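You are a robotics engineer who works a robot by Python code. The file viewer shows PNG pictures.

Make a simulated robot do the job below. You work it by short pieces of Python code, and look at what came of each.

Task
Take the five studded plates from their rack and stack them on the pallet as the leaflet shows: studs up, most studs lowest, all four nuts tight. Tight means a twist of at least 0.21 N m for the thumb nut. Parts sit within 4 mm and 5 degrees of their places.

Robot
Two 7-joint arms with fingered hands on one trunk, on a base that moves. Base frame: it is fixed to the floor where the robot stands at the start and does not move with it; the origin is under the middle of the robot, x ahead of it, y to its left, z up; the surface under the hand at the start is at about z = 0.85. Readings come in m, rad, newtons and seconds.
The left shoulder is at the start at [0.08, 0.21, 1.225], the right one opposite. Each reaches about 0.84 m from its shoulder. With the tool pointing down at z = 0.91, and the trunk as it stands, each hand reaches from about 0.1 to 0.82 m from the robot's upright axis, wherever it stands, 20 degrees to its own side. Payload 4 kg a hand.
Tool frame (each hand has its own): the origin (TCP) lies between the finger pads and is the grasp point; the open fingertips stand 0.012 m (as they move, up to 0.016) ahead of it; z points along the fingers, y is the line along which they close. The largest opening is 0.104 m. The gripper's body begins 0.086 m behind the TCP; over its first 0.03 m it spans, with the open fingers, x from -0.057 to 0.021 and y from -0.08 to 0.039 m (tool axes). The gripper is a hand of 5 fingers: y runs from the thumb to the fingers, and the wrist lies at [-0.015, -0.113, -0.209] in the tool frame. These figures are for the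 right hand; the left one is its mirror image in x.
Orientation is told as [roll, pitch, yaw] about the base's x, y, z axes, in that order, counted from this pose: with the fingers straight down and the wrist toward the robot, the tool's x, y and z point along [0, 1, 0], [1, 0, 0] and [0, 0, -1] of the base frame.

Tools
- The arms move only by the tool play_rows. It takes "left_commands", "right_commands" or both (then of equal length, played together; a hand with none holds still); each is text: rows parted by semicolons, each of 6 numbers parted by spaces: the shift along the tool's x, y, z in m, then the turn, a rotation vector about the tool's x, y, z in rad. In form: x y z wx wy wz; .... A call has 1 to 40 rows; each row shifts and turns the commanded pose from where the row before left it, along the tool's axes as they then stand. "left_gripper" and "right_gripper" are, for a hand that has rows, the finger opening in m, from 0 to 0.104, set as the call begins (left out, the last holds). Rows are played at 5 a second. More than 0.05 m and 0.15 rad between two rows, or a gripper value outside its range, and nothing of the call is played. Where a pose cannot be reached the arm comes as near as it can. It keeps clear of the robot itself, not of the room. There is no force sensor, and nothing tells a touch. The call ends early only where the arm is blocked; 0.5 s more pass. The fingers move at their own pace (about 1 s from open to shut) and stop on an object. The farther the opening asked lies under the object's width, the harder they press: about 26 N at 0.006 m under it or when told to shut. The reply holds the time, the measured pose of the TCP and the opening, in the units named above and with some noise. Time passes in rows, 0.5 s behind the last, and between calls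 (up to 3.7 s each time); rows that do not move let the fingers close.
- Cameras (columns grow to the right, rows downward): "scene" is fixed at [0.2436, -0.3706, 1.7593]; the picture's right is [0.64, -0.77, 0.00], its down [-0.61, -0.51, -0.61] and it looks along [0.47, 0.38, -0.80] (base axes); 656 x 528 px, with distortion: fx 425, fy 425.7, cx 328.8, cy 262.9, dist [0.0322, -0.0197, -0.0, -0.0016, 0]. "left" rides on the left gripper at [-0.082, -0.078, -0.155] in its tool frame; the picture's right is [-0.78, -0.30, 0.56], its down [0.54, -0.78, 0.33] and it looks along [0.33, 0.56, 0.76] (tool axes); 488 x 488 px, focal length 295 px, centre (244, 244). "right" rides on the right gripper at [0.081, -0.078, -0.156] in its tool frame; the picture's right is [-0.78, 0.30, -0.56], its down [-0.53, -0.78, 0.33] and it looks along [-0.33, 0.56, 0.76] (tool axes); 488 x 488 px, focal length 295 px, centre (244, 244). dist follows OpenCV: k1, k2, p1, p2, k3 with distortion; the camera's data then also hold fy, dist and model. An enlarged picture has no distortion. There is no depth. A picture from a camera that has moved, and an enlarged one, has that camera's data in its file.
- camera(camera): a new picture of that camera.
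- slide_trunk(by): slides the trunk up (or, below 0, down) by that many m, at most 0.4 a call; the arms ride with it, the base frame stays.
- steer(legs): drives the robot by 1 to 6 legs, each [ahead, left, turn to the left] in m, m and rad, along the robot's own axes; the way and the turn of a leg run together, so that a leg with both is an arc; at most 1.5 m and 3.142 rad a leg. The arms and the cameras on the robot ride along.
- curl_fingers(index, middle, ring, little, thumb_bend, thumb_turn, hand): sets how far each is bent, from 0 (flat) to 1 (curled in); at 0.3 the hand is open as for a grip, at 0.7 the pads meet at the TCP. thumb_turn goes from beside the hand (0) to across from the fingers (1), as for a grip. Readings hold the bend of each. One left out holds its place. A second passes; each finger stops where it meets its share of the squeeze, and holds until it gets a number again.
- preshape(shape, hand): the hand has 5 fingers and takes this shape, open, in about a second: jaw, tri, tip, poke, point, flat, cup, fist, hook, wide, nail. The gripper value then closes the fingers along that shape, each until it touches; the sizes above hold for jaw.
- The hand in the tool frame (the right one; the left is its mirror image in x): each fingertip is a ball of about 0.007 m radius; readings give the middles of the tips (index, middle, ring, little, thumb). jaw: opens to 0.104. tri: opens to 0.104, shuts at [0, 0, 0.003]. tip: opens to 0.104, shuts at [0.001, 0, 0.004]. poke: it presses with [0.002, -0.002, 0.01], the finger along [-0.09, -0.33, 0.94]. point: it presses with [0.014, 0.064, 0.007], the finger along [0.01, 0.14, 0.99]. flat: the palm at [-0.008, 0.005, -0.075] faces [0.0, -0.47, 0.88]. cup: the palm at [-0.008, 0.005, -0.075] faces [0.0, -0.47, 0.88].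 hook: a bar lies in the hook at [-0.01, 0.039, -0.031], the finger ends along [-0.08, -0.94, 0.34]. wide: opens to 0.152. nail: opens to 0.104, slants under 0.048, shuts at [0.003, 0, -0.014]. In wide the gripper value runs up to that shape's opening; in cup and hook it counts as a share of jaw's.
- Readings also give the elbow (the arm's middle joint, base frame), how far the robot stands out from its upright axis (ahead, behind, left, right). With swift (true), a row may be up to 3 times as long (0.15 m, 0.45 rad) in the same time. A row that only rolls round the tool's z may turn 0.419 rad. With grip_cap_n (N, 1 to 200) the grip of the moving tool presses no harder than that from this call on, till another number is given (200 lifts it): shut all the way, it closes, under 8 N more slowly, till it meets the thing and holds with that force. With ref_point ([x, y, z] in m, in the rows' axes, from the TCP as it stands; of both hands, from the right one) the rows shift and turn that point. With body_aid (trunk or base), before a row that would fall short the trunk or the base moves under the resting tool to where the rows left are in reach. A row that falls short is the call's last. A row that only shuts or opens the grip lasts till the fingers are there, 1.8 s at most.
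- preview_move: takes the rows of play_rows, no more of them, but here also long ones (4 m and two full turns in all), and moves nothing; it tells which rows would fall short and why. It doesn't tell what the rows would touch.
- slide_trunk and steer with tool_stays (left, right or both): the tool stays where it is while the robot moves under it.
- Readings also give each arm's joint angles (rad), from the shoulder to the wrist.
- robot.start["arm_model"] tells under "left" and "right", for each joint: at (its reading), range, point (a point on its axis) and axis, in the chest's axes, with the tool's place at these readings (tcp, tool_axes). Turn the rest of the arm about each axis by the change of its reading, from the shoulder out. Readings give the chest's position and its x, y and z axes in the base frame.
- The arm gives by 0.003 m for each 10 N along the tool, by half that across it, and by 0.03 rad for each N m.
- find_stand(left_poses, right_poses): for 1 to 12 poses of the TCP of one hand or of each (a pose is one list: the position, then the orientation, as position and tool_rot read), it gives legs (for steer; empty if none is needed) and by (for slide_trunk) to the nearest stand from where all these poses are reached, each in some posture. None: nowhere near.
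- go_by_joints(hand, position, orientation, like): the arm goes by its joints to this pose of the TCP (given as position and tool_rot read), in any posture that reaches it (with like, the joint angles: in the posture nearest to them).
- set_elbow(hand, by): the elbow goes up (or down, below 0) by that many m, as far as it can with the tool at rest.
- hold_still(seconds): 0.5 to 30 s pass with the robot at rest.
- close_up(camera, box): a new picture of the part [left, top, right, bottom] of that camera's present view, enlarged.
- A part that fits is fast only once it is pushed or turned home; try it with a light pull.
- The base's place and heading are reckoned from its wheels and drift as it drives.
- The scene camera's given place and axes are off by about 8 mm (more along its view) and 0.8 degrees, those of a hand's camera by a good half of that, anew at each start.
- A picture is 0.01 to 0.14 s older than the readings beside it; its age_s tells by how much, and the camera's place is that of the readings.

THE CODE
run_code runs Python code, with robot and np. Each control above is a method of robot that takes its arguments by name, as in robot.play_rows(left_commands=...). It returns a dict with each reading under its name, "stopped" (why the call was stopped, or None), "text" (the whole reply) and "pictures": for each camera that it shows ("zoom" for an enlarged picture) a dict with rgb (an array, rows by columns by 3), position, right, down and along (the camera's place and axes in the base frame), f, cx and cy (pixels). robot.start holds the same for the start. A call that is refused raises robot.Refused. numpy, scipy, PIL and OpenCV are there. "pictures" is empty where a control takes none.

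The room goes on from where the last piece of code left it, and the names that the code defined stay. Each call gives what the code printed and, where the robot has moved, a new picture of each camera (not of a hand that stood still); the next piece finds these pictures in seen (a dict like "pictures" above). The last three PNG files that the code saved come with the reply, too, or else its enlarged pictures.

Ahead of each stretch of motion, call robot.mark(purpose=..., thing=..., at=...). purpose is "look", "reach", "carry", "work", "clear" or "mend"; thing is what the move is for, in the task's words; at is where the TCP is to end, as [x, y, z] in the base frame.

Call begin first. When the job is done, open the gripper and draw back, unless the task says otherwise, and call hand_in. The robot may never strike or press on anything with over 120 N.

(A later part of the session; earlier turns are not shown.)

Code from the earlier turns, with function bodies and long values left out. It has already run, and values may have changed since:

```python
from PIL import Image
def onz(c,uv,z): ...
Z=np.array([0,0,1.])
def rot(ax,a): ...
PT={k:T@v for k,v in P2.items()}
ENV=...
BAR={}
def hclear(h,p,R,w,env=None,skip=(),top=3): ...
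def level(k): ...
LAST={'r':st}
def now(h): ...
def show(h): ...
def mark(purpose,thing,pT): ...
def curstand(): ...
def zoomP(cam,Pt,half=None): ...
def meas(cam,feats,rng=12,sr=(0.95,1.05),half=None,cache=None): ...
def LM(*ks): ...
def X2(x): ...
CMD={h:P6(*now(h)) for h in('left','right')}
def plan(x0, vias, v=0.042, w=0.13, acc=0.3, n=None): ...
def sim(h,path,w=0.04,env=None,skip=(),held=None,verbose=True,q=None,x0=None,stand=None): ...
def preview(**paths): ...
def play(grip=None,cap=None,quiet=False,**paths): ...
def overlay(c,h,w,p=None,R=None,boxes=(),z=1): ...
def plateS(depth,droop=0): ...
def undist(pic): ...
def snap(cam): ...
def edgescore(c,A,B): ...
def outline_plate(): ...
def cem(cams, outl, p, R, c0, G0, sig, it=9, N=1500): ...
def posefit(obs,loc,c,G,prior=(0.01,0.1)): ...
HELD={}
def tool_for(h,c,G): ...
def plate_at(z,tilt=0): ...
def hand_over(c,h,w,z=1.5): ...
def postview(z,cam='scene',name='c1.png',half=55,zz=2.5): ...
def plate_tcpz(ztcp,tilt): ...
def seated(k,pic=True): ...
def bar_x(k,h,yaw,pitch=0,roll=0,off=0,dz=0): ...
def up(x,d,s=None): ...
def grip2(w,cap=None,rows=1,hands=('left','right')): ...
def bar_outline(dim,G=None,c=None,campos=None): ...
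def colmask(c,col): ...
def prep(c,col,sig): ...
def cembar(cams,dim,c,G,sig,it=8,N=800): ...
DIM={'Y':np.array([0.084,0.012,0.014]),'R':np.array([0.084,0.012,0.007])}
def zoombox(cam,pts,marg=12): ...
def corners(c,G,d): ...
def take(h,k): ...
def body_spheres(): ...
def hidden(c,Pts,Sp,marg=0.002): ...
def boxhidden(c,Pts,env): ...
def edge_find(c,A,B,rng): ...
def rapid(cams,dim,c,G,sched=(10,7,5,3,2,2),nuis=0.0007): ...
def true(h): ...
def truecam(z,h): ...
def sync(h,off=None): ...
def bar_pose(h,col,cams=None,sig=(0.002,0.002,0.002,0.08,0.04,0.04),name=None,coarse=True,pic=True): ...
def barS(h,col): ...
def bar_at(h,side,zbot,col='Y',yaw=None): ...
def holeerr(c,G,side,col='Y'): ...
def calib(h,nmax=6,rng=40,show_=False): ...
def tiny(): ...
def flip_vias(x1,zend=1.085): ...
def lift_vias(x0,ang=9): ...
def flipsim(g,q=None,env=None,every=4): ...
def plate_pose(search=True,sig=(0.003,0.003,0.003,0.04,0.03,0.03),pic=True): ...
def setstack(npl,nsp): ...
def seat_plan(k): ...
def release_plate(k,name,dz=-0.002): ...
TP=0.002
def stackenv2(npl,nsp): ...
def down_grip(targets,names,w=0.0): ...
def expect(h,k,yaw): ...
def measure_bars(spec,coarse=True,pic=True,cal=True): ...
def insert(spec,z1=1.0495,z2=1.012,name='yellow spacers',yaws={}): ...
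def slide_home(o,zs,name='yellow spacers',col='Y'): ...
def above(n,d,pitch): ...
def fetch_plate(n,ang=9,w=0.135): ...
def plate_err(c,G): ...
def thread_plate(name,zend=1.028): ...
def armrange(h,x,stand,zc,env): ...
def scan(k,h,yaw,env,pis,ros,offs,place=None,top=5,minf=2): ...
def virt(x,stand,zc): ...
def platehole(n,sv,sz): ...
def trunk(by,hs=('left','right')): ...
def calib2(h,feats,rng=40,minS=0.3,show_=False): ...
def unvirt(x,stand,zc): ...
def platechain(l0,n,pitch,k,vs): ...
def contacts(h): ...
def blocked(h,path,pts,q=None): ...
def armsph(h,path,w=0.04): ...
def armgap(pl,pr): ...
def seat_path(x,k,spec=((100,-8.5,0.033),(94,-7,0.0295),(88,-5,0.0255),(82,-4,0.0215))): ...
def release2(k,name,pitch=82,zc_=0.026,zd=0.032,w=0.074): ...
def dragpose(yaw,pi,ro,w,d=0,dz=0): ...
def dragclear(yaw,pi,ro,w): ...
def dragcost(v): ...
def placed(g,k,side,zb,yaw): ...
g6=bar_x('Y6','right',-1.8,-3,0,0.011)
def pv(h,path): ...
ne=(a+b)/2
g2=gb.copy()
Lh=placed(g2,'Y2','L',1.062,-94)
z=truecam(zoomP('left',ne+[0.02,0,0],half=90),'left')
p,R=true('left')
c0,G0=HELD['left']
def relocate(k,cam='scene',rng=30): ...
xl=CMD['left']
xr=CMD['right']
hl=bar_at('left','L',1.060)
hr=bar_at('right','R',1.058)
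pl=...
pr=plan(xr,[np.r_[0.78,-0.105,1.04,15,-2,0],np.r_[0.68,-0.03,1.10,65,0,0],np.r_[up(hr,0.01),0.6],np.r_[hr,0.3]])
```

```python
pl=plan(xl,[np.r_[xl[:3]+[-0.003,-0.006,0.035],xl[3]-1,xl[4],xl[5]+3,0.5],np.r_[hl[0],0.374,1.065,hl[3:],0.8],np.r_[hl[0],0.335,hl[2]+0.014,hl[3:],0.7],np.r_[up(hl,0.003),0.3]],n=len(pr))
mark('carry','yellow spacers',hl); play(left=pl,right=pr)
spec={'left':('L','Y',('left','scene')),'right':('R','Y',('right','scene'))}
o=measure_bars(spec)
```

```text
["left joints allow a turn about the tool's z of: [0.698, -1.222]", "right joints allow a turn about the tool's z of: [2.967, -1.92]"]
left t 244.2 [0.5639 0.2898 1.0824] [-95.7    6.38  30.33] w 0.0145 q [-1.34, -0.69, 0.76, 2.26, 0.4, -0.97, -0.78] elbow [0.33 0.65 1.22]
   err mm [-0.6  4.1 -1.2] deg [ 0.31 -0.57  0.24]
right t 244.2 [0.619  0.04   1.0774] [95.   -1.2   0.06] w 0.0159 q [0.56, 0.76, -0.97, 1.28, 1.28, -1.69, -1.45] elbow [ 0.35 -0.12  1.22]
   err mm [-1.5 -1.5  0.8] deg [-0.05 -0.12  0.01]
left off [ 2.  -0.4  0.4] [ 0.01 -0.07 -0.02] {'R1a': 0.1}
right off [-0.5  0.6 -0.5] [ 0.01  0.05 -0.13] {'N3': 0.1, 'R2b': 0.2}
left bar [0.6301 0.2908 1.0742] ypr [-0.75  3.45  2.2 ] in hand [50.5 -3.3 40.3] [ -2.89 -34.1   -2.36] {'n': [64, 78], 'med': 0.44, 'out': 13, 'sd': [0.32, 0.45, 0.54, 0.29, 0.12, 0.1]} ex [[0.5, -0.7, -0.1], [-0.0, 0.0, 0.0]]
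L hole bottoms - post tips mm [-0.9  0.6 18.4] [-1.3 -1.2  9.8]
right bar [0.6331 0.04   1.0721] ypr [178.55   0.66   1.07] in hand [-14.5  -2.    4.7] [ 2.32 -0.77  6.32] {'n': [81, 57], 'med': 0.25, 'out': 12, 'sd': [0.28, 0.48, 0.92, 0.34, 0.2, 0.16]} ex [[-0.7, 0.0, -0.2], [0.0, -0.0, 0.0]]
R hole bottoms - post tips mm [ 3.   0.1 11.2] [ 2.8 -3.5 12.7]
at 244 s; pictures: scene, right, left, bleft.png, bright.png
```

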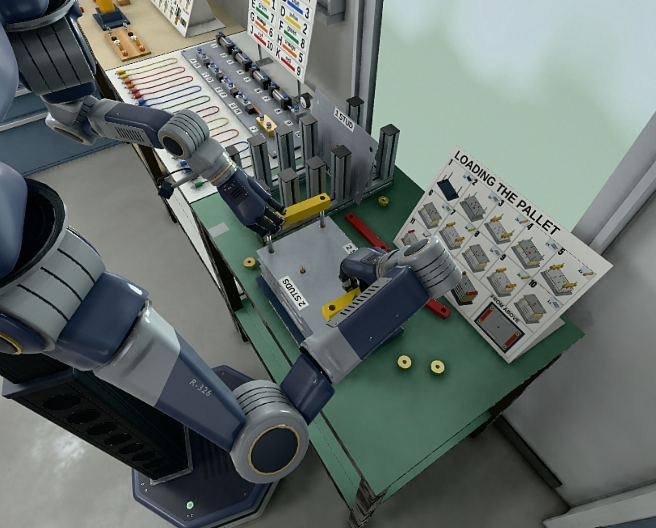

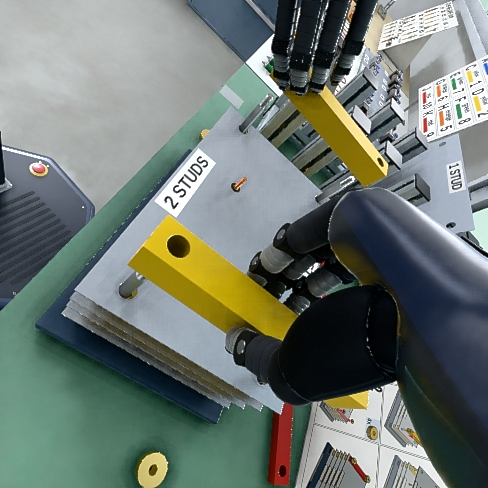

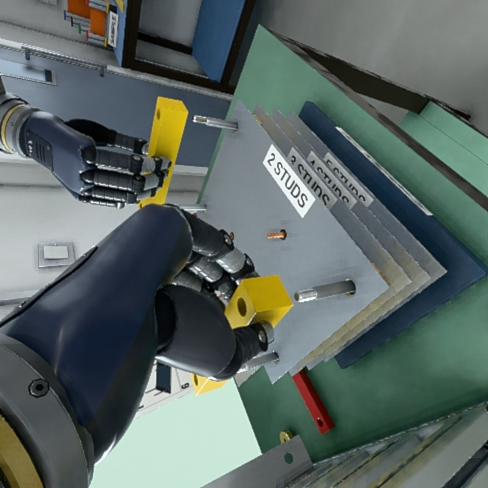

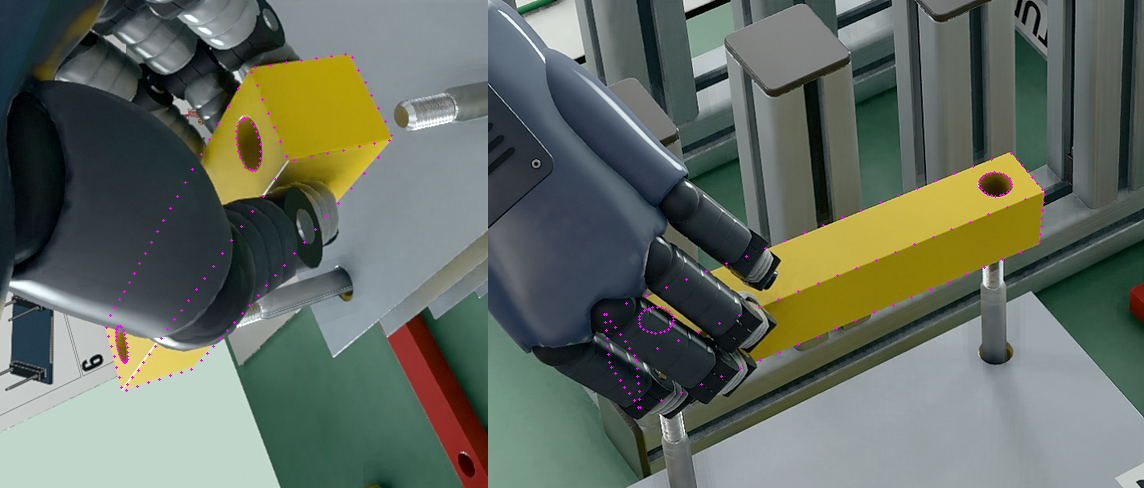

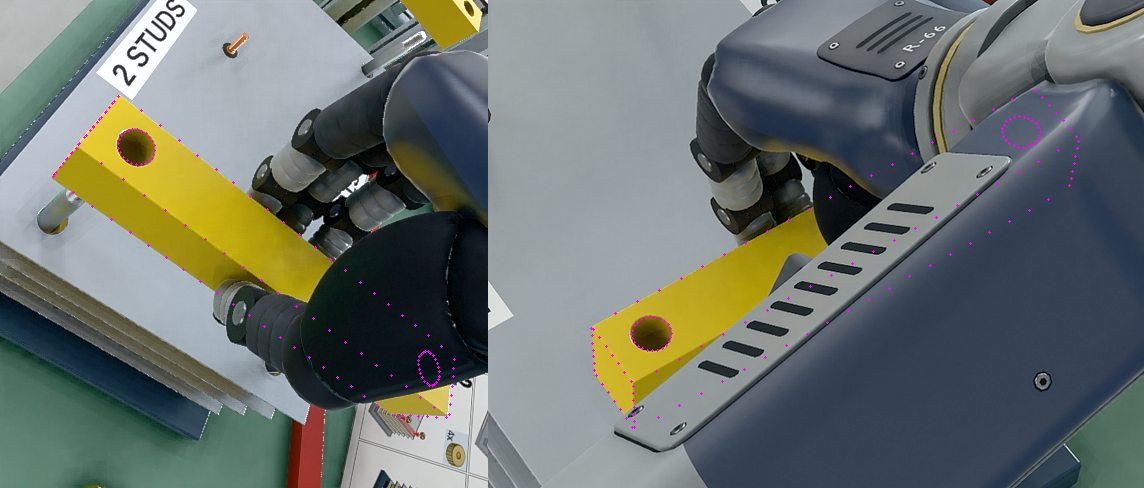

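```python
ps={}
for h,s_ in(('left','L'),('right','R')):
    sync(h); ps[h]=plan(CMD[h],[np.r_[bar_at(h,s_,1.053),0.25]])
mark('carry','yellow spacers',ps['left'][-1]); play(**ps)
spec={'left':('L','Y',('left','right','scene')),'right':('R','Y',('right','left','scene'))}
o=measure_bars(spec,coarse=False)
for z_ in(1.012,level(3)+TP): print(hclear('left',*X2(bar_at('left','L',z_)),0.022),hclear('left',*X2(bar_at('left','L',z_)),0.04))
```

```text
["left joints allow a turn about the tool's z of: [0.873, -1.047]", "right joints allow a turn about the tool's z of: [2.967, -1.92]"]
left t 245.2 [0.564  0.2882 1.0724] [-93.76   3.86  33.74] w 0.0145 q [-1.25, -0.74, 0.64, 2.23, 0.32, -0.8, -0.76] elbow [0.31 0.66 1.23]
   err mm [-1.9 -1.5  0.5] deg [-0.19  0.27 -0.21]
right t 245.2 [0.6175 0.0382 1.0732] [96.16 -2.58  0.4 ] w 0.0158 q [0.56, 0.75, -0.97, 1.25, 1.3, -1.7, -1.49] elbow [ 0.35 -0.12  1.22]
   err mm [ 1.7 -3.4  1.3] deg [ 0.24 -0.21 -0.18]
left off [ 1.6 -1.3  0.4] [-0.   -0.05 -0.03] {'R1a': 0.1}
right no landmarks
left bar [0.6303 0.2924 1.0672] ypr [-0.32  0.17 -0.2 ] in hand [50.3 -7.1 40.9] [ -2.92 -34.06  -2.28] {'n': [83, 64, 79], 'med': 0.26, 'out': 17, 'sd': [0.24, 0.34, 0.41, 0.23, 0.05, 0.06]} ex [[1.1, -0.7, 0.3], [0.6, -0.2, -0.0], [-0.0, 0.0, -0.0]]
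L hole bottoms - post tips mm [-0.   1.1  7.4] [-0.1  0.3  6.9]
right bar [0.6296 0.0417 1.0682] ypr [-178.36   -1.     -0.34] in hand [-12.9   1.3   4.5] [2.21 0.44 4.4 ] {'n': [80, 81, 56], 'med': 0.41, 'out': 36, 'sd': [0.18, 0.32, 0.51, 0.3, 0.11, 0.15]} ex [[0.6, -1.3, -1.1], [0.8, -0.2, 0.9], [-0.0, 0.0, 0.0]]
R hole bottoms - post tips mm [-0.9 -1.6  9.2] [-1.1  2.3  6.7]
[(-0.0, 'postNL', 'thumb'), (0.0272, 'pl3', 'index'), (0.0309, 'sp2L', 'index')] [(0.0088, 'postNL', 'thumb'), (0.0266, 'pl3', 'index'), (0.0341, 'sp2L', 'index')]
[(-0.0, 'postNL', 'thumb'), (0.0046, 'pl3', 'index'), (0.0108, 'sp2L', 'index')] [(0.004, 'pl3', 'index'), (0.0088, 'postNL', 'thumb'), (0.0148, 'sp2L', 'thumb')]
at 245 s; pictures: scene, right, left, bleft.png, bright.png
```

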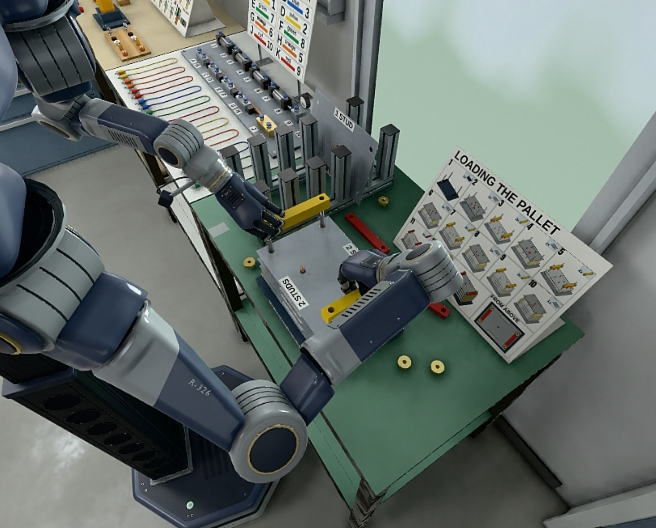

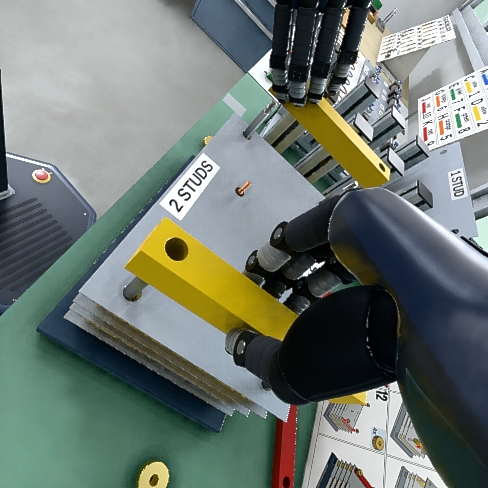

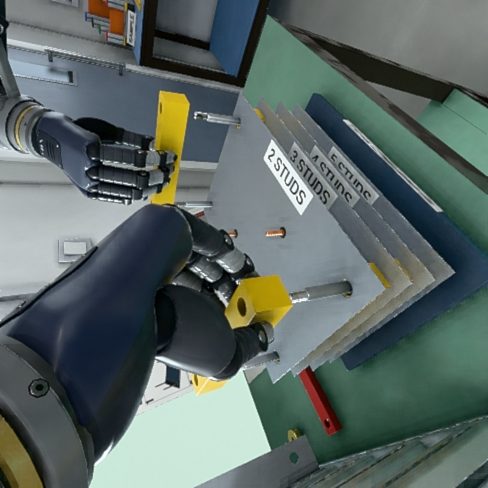

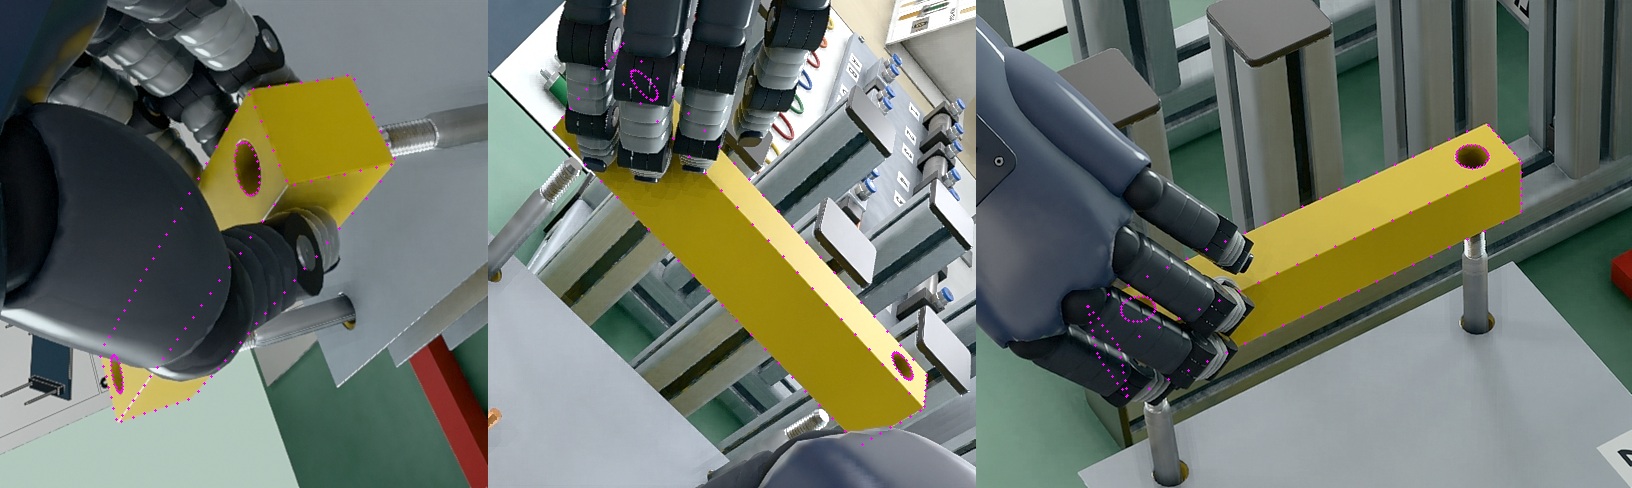

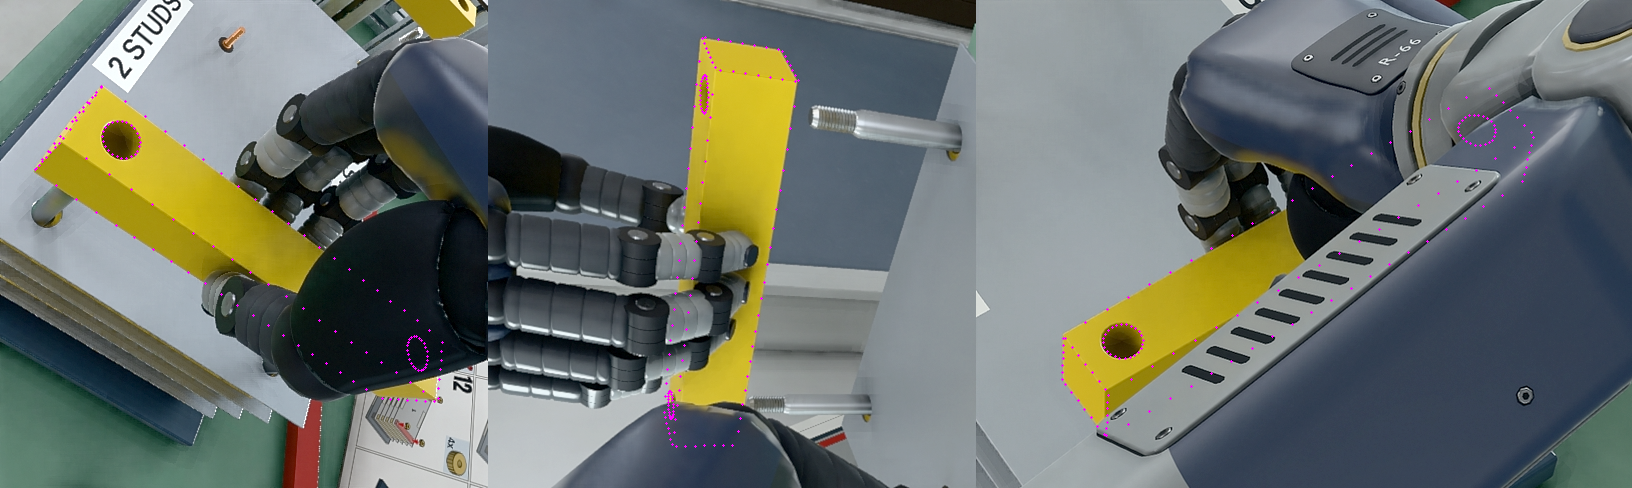

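```python
insert(spec,z2=1.016)
o=measure_bars(spec,coarse=False,cal=False)
```

```text
["left joints allow a turn about the tool's z of: [1.222, -1.047]", "right joints allow a turn about the tool's z of: [3.142, -1.92]"]
left bar [0.629  0.2919 1.0315] ypr [-1.08 -1.18  1.86] in hand [51.6 -4.8 39.4] [ -1.18 -33.42  -0.4 ] {'n': [58, 44, 79], 'med': 0.26, 'out': 14, 'sd': [0.24, 0.34, 0.42, 0.24, 0.08, 0.06]} ex [[0.6, -1.1, -0.2], [-0.7, 0.2, -0.4], [0.0, 0.0, 0.0]]
L hole bottoms - post tips mm [ -1.   2. -30.] [ -1.1  -0.6 -27.2]
right bar [0.6315 0.0466 1.0544] ypr [-175.67   -1.02   10.45] in hand [-15.1   1.    4.9] [13.01  4.35  0.5 ] {'n': [80, 21, 49], 'med': 0.25, 'out': 25, 'sd': [0.19, 0.33, 0.61, 0.33, 0.21, 0.2]} ex [[-1.8, -0.0, 0.7], [-1.4, -0.4, -1.9], [0.0, 0.0, 0.0]]
R hole bottoms - post tips mm [ 1.3 -2.6 -4.3] [ 0.9  7.8 -6.8]
at 247 s; pictures: scene, right, left, bleft.png, bright.png
```

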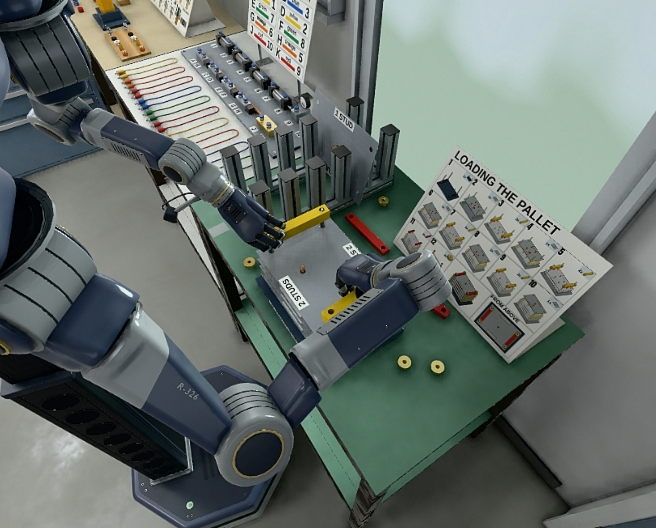

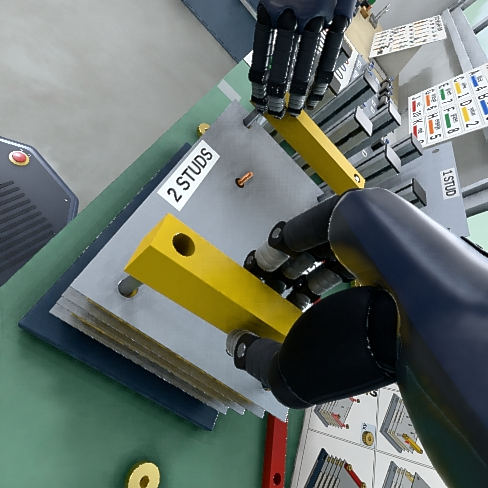

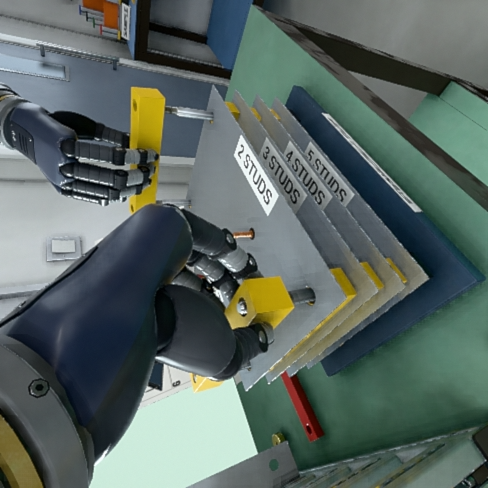

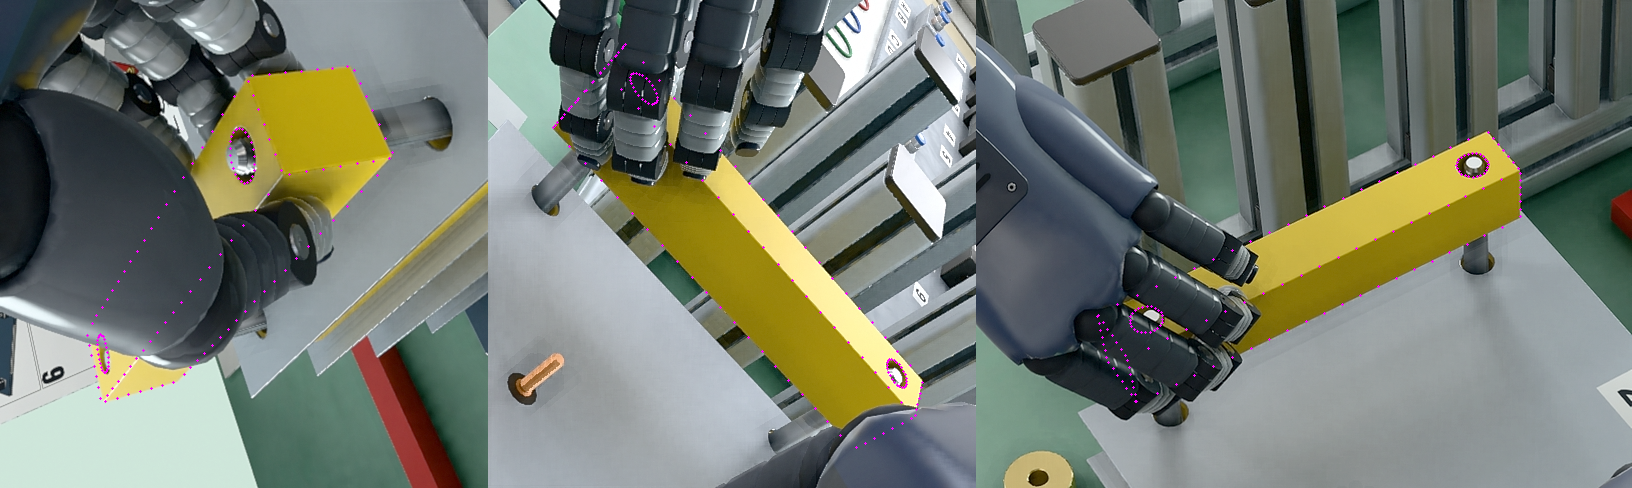

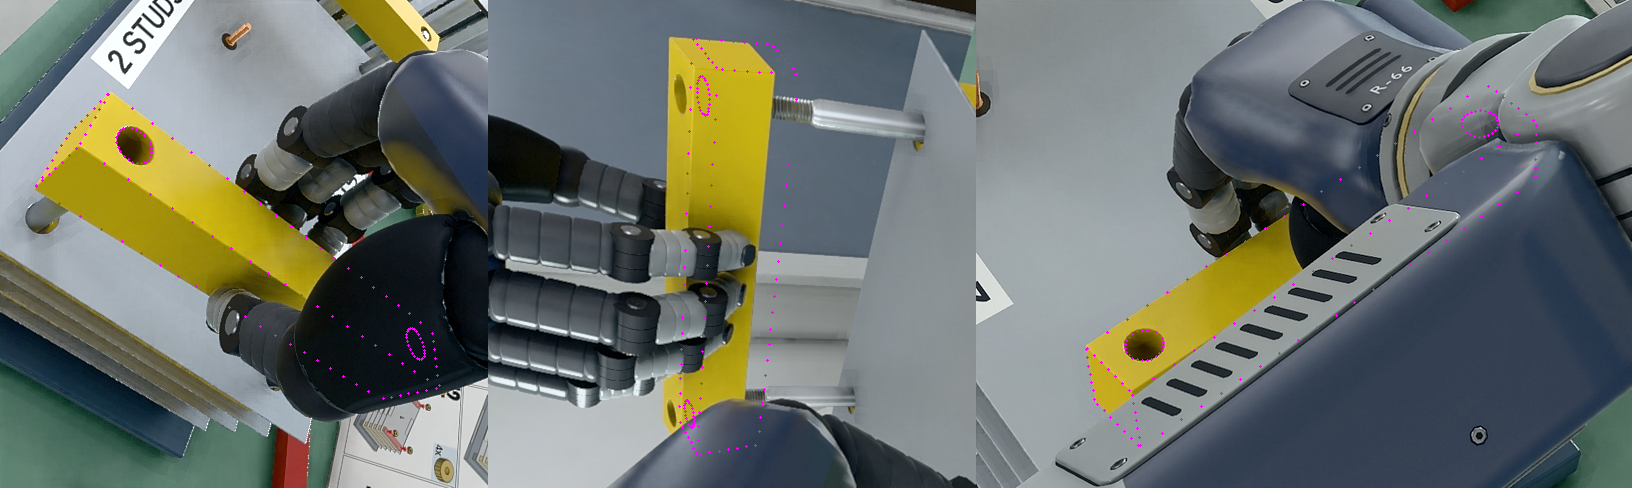

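```python
show('right'); print(CMD['right']); r=LAST['r']; print(r['right_fingertips']); print(r['text'][:1800])
ims=[]
for k in('NR','FR'):
    z=zoomP('left',PT[k]+[0,0,0.008],half=41); ims.append(z['rgb'])
Image.fromarray((255*(np.hstack(ims)/255.)**0.8).astype(np.uint8)).save('c1.png')
```

```text
right t 247.1 [0.6169 0.0434 1.0589] [95.25 -2.53 -3.32] w 0.0179 q [0.58, 0.7, -0.97, 1.26, 1.26, -1.63, -1.54] elbow [ 0.34 -0.11  1.21]
[ 0.6175  0.039   1.0343 94.3952 -2.1873 -0.52  ]
[[0.0082, 0.0143, 0.004], [-0.0094, 0.0154, 0.0029], [-0.0282, 0.0144, 0.0006], [-0.0429, 0.0139, -0.0129], [-0.0013, -0.0188, 0.002]]
time_s: 247.1
left_position: [0.621, 0.1176, 1.034]
left_tool_rot: [0.603, 0.054, -1.873]
left_grip_width: 0.0142
left_shape: jaw
left_bend: [0.64, 0.63, 0.67, 0.69, 0.62, 1.0]
left_fingertips: [[-0.0066, 0.0153, 0.0042], [0.0099, 0.0155, 0.0037], [0.0287, 0.012, -0.0007], [0.0419, 0.0119, -0.0118], [0.0012, -0.0184, 0.0035]]
left_joint angles: [-1.22, -0.712, 0.553, 2.108, 0.244, -0.679, -0.749]
left_elbow: [0.4757, 0.5361, 1.2322]
right_position: [0.6043, -0.1339, 1.0589]
right_tool_rot: [-0.058, -0.044, 1.381]
right_grip_width: 0.0179
right_shape: jaw
right_bend: [0.65, 0.65, 0.64, 0.67, 0.62, 1.0]
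right_fingertips: [[0.0082, 0.0143, 0.004], [-0.0094, 0.0154, 0.0029], [-0.0282, 0.0144, 0.0006], [-0.0429, 0.0139, -0.0129], [-0.0013, -0.0188, 0.002]]
right_joint angles: [0.585, 0.703, -0.969, 1.265, 1.26, -1.632, -1.545]
right_elbow: [0.2937, -0.2044, 1.2065]
left joints allow a turn about the tool's z of: [1.222, -1.047]
right joints allow a turn about the tool's z of: [3.142, -1.92]
trunk travel left (down, up): [-0.82, 0.02]
robot x, y, heading: [0.27, 0.1877, -0.542]
stands out: [0.549, 0.27, 0.477, 0.396]
chest position: [0.2665, 0.1927, 1.4464]
chest axes: [[0.8566, -0.5159, 0.0028], [0.5159, 0.8566, -0.0011], [-0.0018, 0.0024, 1.0]]
at 247 s; pictures: c1.png
```

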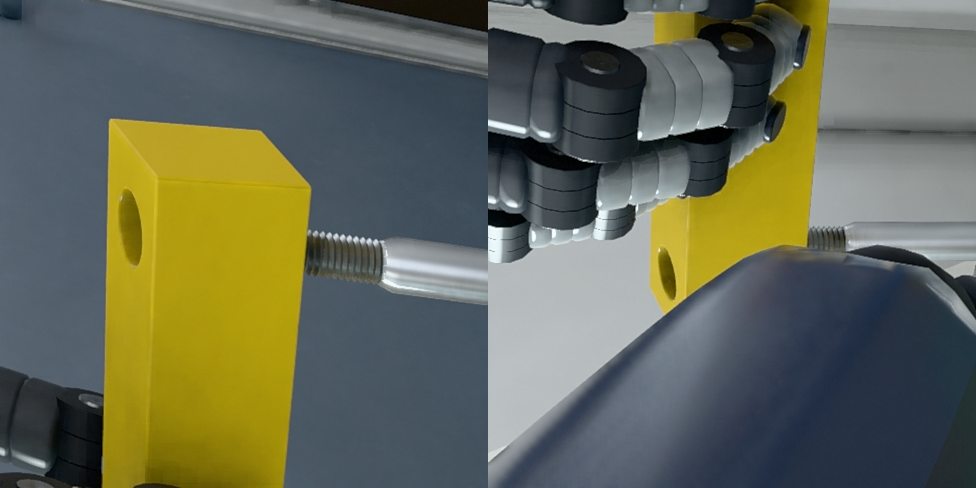

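```python
x=CMD['right'].copy(); xe=up(x,0.034)
mark('mend','yellow spacer',xe); play(right=plan(x,[np.r_[xe,0.4]]))
calib('left'); calib2('right',LM('N3','N4','R2b'),minS=0.45)
p,R=true('right'); c0,G0=HELD['right']; HELD['right']=(c0+[0,0,-0.005],G0)
c,G=bar_pose('right','Y',cams=('right','left','scene'),coarse=True,sig=(0.003,0.003,0.004,0.08,0.04,0.04)); holeerr(c,G,'R'); contacts('right')
```

```text
["right joints allow a turn about the tool's z of: [2.967, -1.92]"]
right t 249.0 [0.6146 0.0399 1.0674] [94.75 -2.29 -0.52] w 0.0166 q [0.58, 0.73, -0.98, 1.28, 1.28, -1.67, -1.48] elbow [ 0.34 -0.12  1.22]
   err mm [-2.9  0.9 -0.9] deg [0.1  0.01 0.35]
left off [1.3 0.1 0.3] [ 0.01 -0.05 -0.01] {'R1a': 0.0}
right off [-1.1  1.1 -0.1] [0.02 0.03 0.01] {'R2b': 0.0}
right bar [0.6289 0.0415 1.0657] ypr [-177.94   -4.      9.07] in hand [-15.4  -0.9   1.7] [11.29  4.65  2.44] {'n': [75, 81, 57], 'med': 0.27, 'out': 17, 'sd': [0.18, 0.3, 0.52, 0.31, 0.1, 0.13]} ex [[-0.2, 0.1, -0.3], [1.2, 0.0, 0.8], [-0.0, -0.0, -0.0]]
R hole bottoms - post tips mm [-2.  -4.6 10.6] [-2.6  0.3  0.8]
index [ 23.5 -15.   -0.8]
middle [  6.1 -15.4   0.4]
ring [-10.9 -15.6   5.1]
little [-26.1 -12.   18.5]
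thumb [15.  16.5 -4.5]
[0.64, 0.64, 0.64, 0.67, 0.6, 1.0]
at 249 s; pictures: scene, right, bright.png
```

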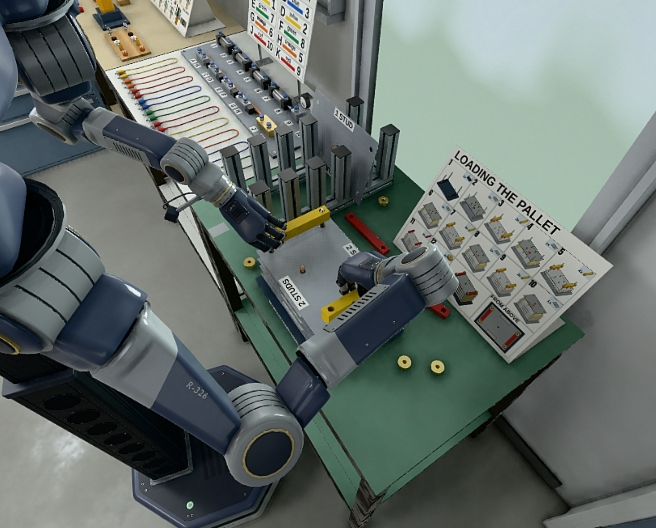

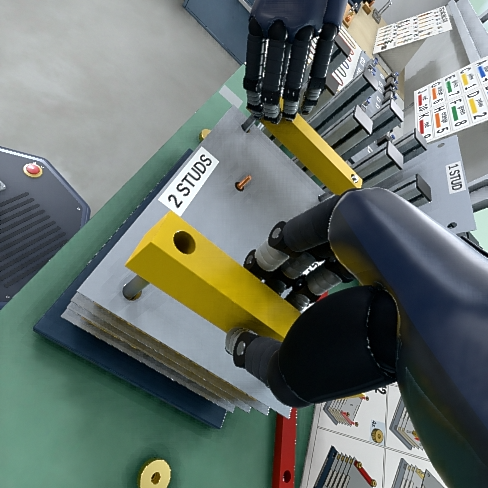

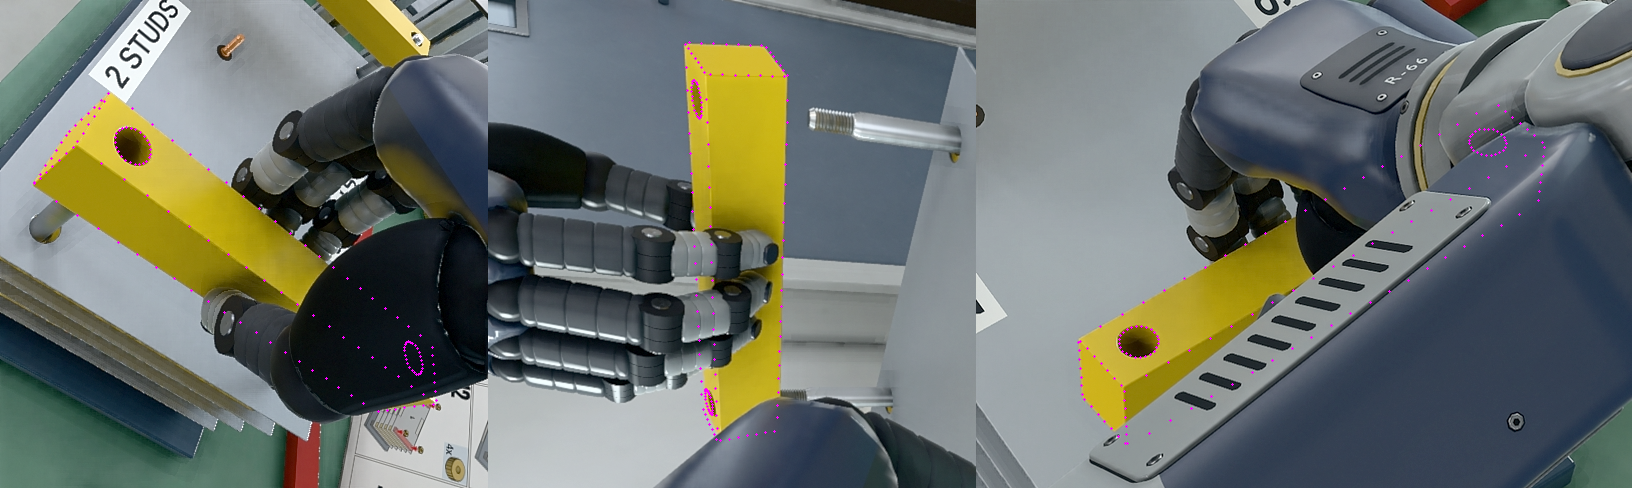

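```python
c,G=bar_pose('left','Y',cams=('left','right','scene'),coarse=False,pic=False)
sync('right'); x=bar_at('right','R',1.0525); print(x)
pr=plan(CMD['right'],[np.r_[(CMD['right']+x)/2+[0,0,0.003,0,0,0],0.3],np.r_[x,0.25]])
d=up(CMD['left'],-(c[2]-0.014-level(3)-TP-0.001)); print(hclear('left',*X2(d),0.022))
pl=plan(CMD['left'],[np.r_[d,0.2]])
mark('carry','yellow spacers',d); play(left=pl,right=pr)
spec={'right':('R','Y',('right','left','scene'))}
o=measure_bars(spec,coarse=False)
```

```text
left bar [0.6293 0.2915 1.0289] ypr [-0.39 -0.04  0.53] in hand [49.8 -4.5 41.4] [ -2.58 -34.05  -1.49] {'n': [56, 34, 70], 'med': 0.26, 'out': 14, 'sd': [0.27, 0.38, 0.48, 0.25, 0.12, 0.07]} ex [[1.1, -0.4, 0.2], [-0.3, 0.5, 0.5], [-0.0, -0.0, -0.0]]
[  0.6148   0.0414   1.067   91.9694 -11.2108  -4.8579]
[(-0.0, 'postNL', 'thumb'), (0.0067, 'pl3', 'index'), (0.0124, 'sp2L', 'index')]
["left joints allow a turn about the tool's z of: [2.094, -1.047]", "right joints allow a turn about the tool's z of: [3.142, -1.92]"]
left t 250.7 [0.5635 0.289  1.0106] [-93.32   4.08  33.97] w 0.0142 q [-1.2, -0.71, 0.51, 2.04, 0.22, -0.61, -0.75] elbow [0.3  0.65 1.23]
   err mm [-2.1  3.3 -0.2] deg [-0.02 -0.    0.27]
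right t 250.7 [0.6173 0.0393 1.0675] [ 91.98 -10.98  -4.95] w 0.0164 q [0.65, 0.66, -0.92, 1.26, 1.36, -1.64, -1.6] elbow [ 0.32 -0.11  1.2 ]
   err mm [ 2.5 -2.1  0.5] deg [-0.22 -0.1  -0.01]
left off [2.4 0.6 0.7] [ 0.03 -0.09 -0.  ] {'R1a': 0.1}
right no landmarks
right bar [0.6313 0.0417 1.0651] ypr [-179.66   -0.72   -0.71] in hand [-14.8   0.    3.6] [10.34  5.46  2.21] {'n': [80, 118, 73], 'med': 0.45, 'out': 42, 'sd': [0.18, 0.27, 0.49, 0.22, 0.04, 0.12]} ex [[-1.5, -0.2, -0.5], [1.8, 1.0, 1.1], [-0.0, -0.0, -0.0]]
R hole bottoms - post tips mm [0.8 0.1 5.8] [0.7 0.9 4. ]
at 251 s; pictures: scene, right, left, bright.png
```

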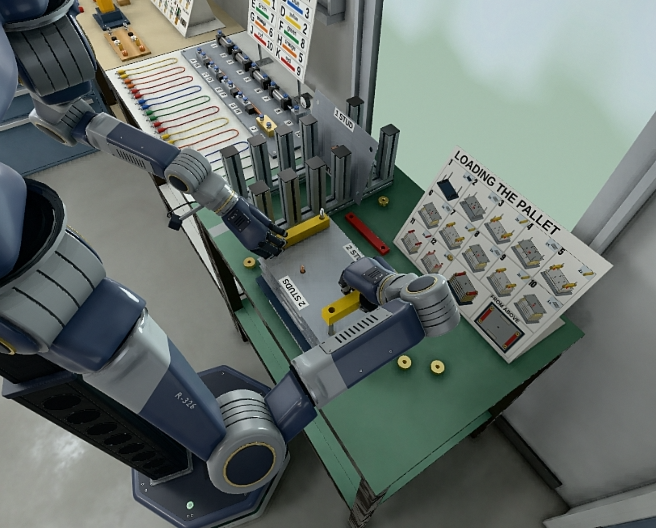

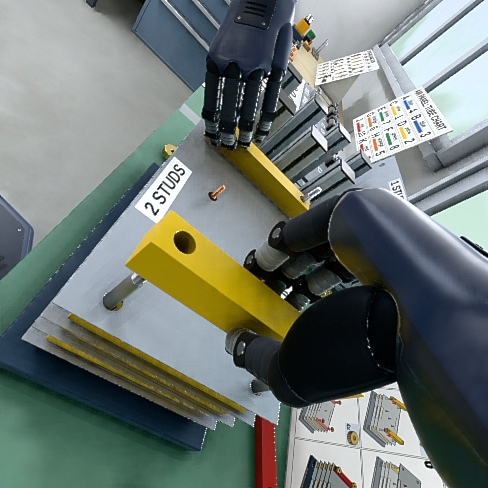

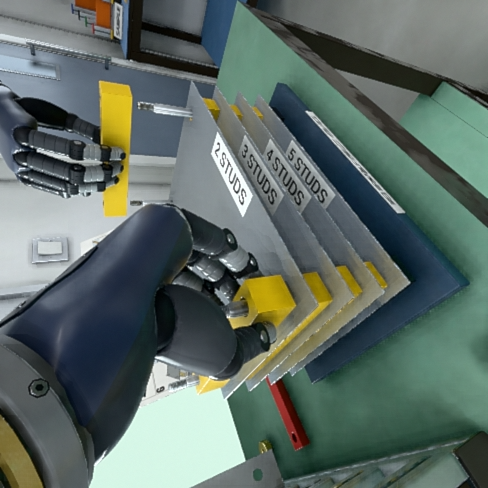

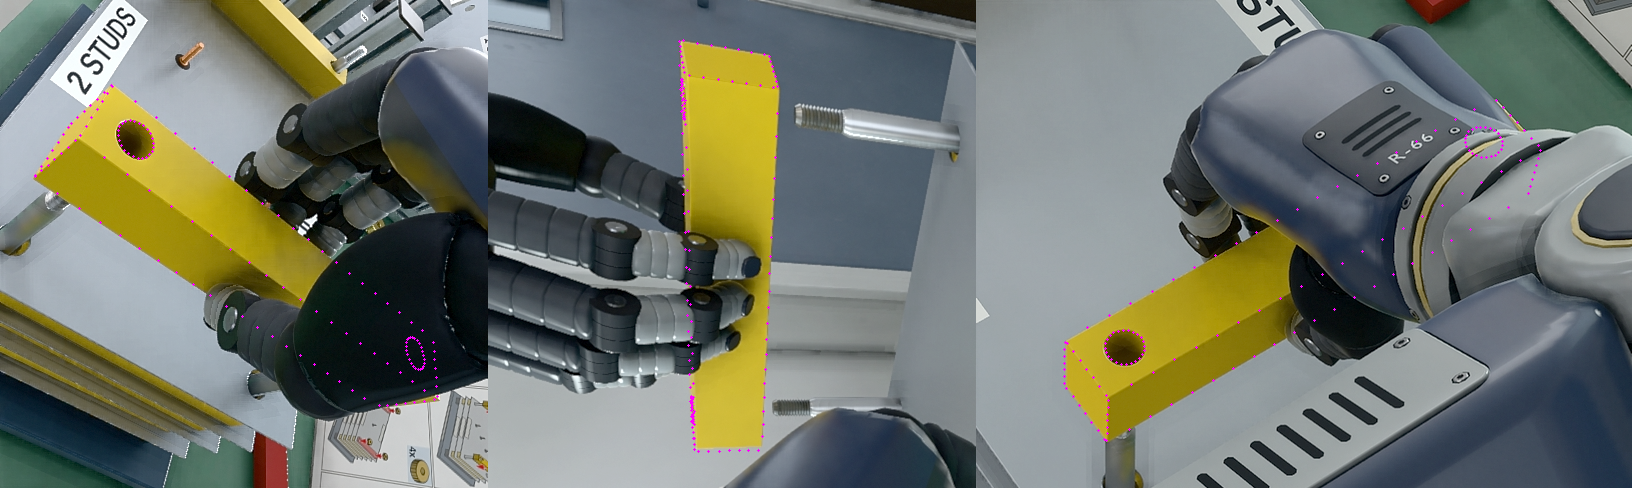

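```python
Hk=HELD['right']
for cams in(('right','scene'),('left','scene'),('scene',)):
    HELD['right']=Hk; c,G=bar_pose('right','Y',cams=cams,coarse=False,pic=False); holeerr(c,G,'R')
HELD['right']=Hk; tiny()
```

```text
right bar [0.6314 0.0415 1.0654] ypr [-179.87   -0.31   -0.43] in hand [-14.9  -0.1   3.3] [10.64  5.03  2.37] {'n': [80, 73], 'med': 0.28, 'out': 18, 'sd': [0.26, 0.44, 0.89, 0.26, 0.23, 0.17]} ex [[-1.6, -0.2, -0.5], [0.0, 0.0, 0.0]]
R hole bottoms - post tips mm [1.  0.  5.6] [0.9 0.3 4.8]
right bar [0.6315 0.0415 1.0651] ypr [-179.89   -0.7    -0.96] in hand [-15.   -0.2   3.6] [10.1   5.4   2.46] {'n': [117, 73], 'med': 0.45, 'out': 33, 'sd': [0.21, 0.34, 0.61, 0.28, 0.05, 0.18]} ex [[1.6, 1.0, 1.1], [-0.0, -0.0, -0.0]]
R hole bottoms - post tips mm [1.  0.2 5.8] [0.9 0.4 4.1]
right bar [0.6355 0.0473 1.0525] ypr [179.9    0.14   0.01] in hand [-18.1   2.9  17.3] [11.09  4.57  2.54] {'n': [74], 'med': 0.24, 'out': 11, 'sd': [1.18, 1.9, 4.16, 0.39, 0.35, 0.23]} ex [[0.0, 0.0, -0.0]]
R hole bottoms - post tips mm [ 5.2  6.  -7.8] [ 5.2  5.7 -7.5]
at 251 s; pictures: none.png
```

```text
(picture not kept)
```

```python
sync('right'); x=CMD['right'].copy(); xe=x+[-0.0008,-0.0003,-0.012,0,0,0]
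mark('carry','yellow spacer',xe); play(right=plan(x,[np.r_[x+[-0.0008,-0.0003,-0.003,0,0,0],0.12],np.r_[xe,0.12]]))
o=measure_bars(spec,coarse=True,cal=False)
```

```text
["right joints allow a turn about the tool's z of: [3.142, -1.92]"]
right t 251.5 [0.6194 0.0409 1.0533] [ 91.98 -10.98  -4.95] w 0.0164 q [0.65, 0.65, -0.92, 1.24, 1.35, -1.62, -1.63] elbow [ 0.32 -0.11  1.2 ]
   err mm [ 3.9  0.7 -2.1] deg [-0.02 -0.03 -0.01]
right bar [0.6308 0.0423 1.0527] ypr [-179.87   -0.6    -0.67] in hand [-12.4  -0.4   1.5] [10.4   5.31  2.41] {'n': [82, 109, 75], 'med': 0.46, 'out': 34, 'sd': [0.17, 0.26, 0.48, 0.21, 0.06, 0.11]} ex [[-1.6, 0.1, -0.4], [1.7, 0.4, 0.8], [-0.0, -0.0, -0.0]]
R hole bottoms - post tips mm [ 0.4  0.9 -6.7] [ 0.3  1.2 -8.2]
at 252 s; pictures: scene, right, bright.png
```

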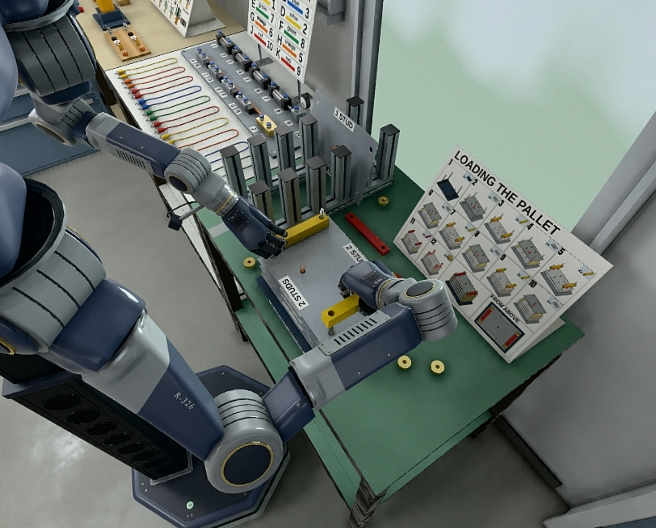

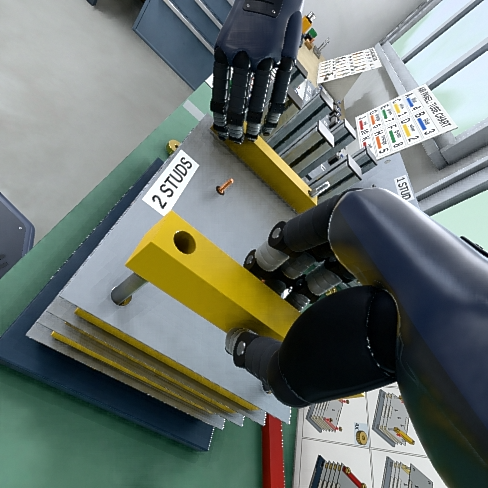

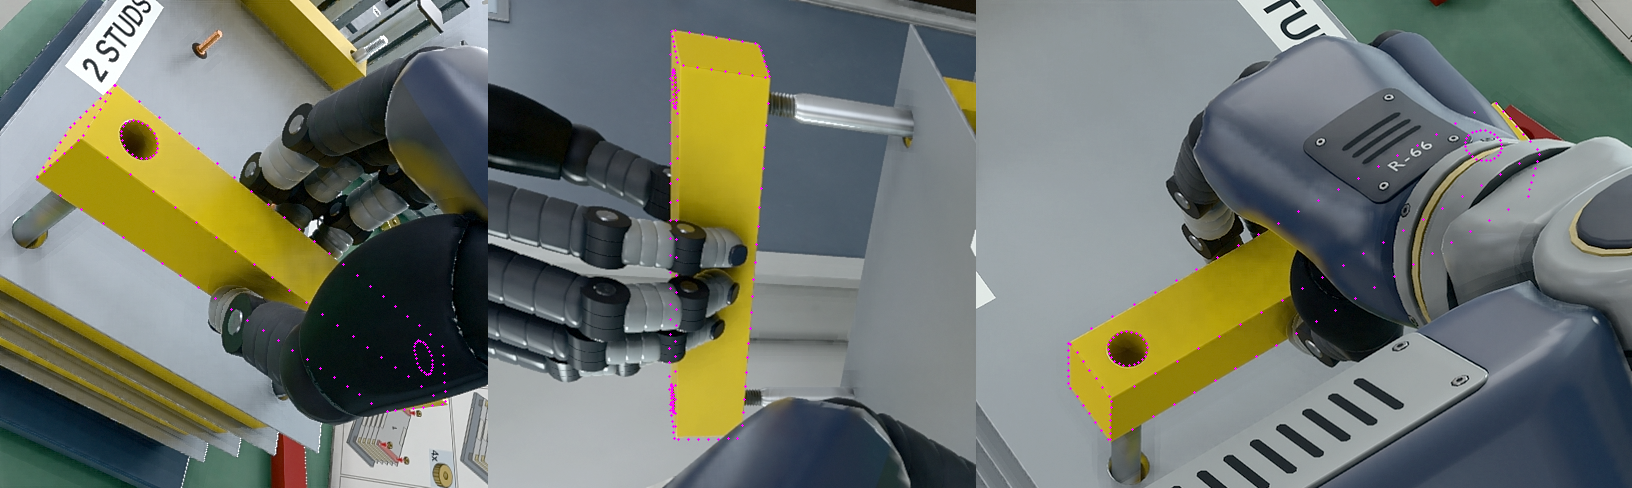

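```python
c,G=o['right']; x=CMD['right'].copy(); d=x+[0,-0.0008,-(c[2]-0.014-level(3)-TP-0.001),0,0,0]; print(hclear('right',*X2(d),0.022))
mark('carry','yellow spacer',d); play(right=plan(x,[np.r_[x+[0,-0.0008,-0.01,0,0,0],0.2],np.r_[up(d,0.012),0.3],np.r_[d,0.15]]))
p,R=now('right')
if p[2]-d[2]<0.005:
    mark('clear','yellow spacers',d); grip2(0.040)
    for h in('left','right'):
        c,G=bar_pose(h,'Y',cams=('left','right','scene'),coarse=False); print('bottom - seat',(c[2]-0.014-level(3)-TP)*1000)
    HOLD={}; setstack(4,4)
```

```text
[(0.0038, 'pl3', 'thumb'), (0.0076, 'sp2R', 'thumb'), (0.0319, 'postNR', 'index')]
["right joints allow a turn about the tool's z of: [4.189, -1.745]"]
right t 253.3 [0.6178 0.039  1.0078] [ 91.98 -10.98  -4.95] w 0.0163 q [0.62, 0.61, -0.93, 1.11, 1.32, -1.55, -1.76] elbow [ 0.32 -0.1   1.19]
   err mm [ 2.3 -0.4  0.8] deg [-0.02 -0.03 -0.01]
left t 254.7 [0.5632 0.289  1.0111] [-93.3    4.02  34.2 ] w 0.0378 q [-1.2, -0.71, 0.51, 2.04, 0.22, -0.61, -0.74] elbow [0.3  0.65 1.23]
   tips [[-0.006, 0.0271, 0.0035], [0.0116, 0.0278, 0.0039], [0.0267, 0.0277, 0.0004], [0.0424, 0.0298, -0.0118], [-0.0004, -0.0278, 0.0021]]
right t 254.7 [0.6175 0.0392 1.0076] [ 91.98 -10.98  -4.95] w 0.0407 q [0.62, 0.61, -0.93, 1.11, 1.32, -1.55, -1.76] elbow [ 0.32 -0.1   1.19]
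   tips [[0.0056, 0.0283, 0.0043], [-0.011, 0.0271, 0.0048], [-0.0262, 0.0284, 0.0003], [-0.0426, 0.03, -0.0123], [-0.0002, -0.0281, 0.0027]]
left bar [0.6294 0.2929 1.001 ] ypr [0.41 0.05 0.13] in hand [46.3 -3.8 45. ] [ -2.69 -34.44  -2.37] {'n': [53, 59, 62], 'med': 0.26, 'out': 15, 'sd': [0.25, 0.33, 0.43, 0.25, 0.11, 0.17]} ex [[1.4, -0.2, 0.2], [-1.0, 0.6, 0.6], [-0.0, -0.0, -0.0]]
bottom - seat -2.3735835712175284
right bar [0.6289 0.0389 1.006 ] ypr [179.95   0.17  -1.09] in hand [-12.2  -2.3   2.2] [9.99 4.52 2.53] {'n': [40, 58, 67], 'med': 0.32, 'out': 23, 'sd': [0.18, 0.29, 0.58, 0.28, 0.12, 0.14]} ex [[2.7, 0.7, 1.5], [-0.5, -0.3, -0.5], [-0.0, -0.0, -0.0]]
bottom - seat 2.5684330198763057
at 255 s; pictures: scene, right, left, bleft.png, bright.png
```

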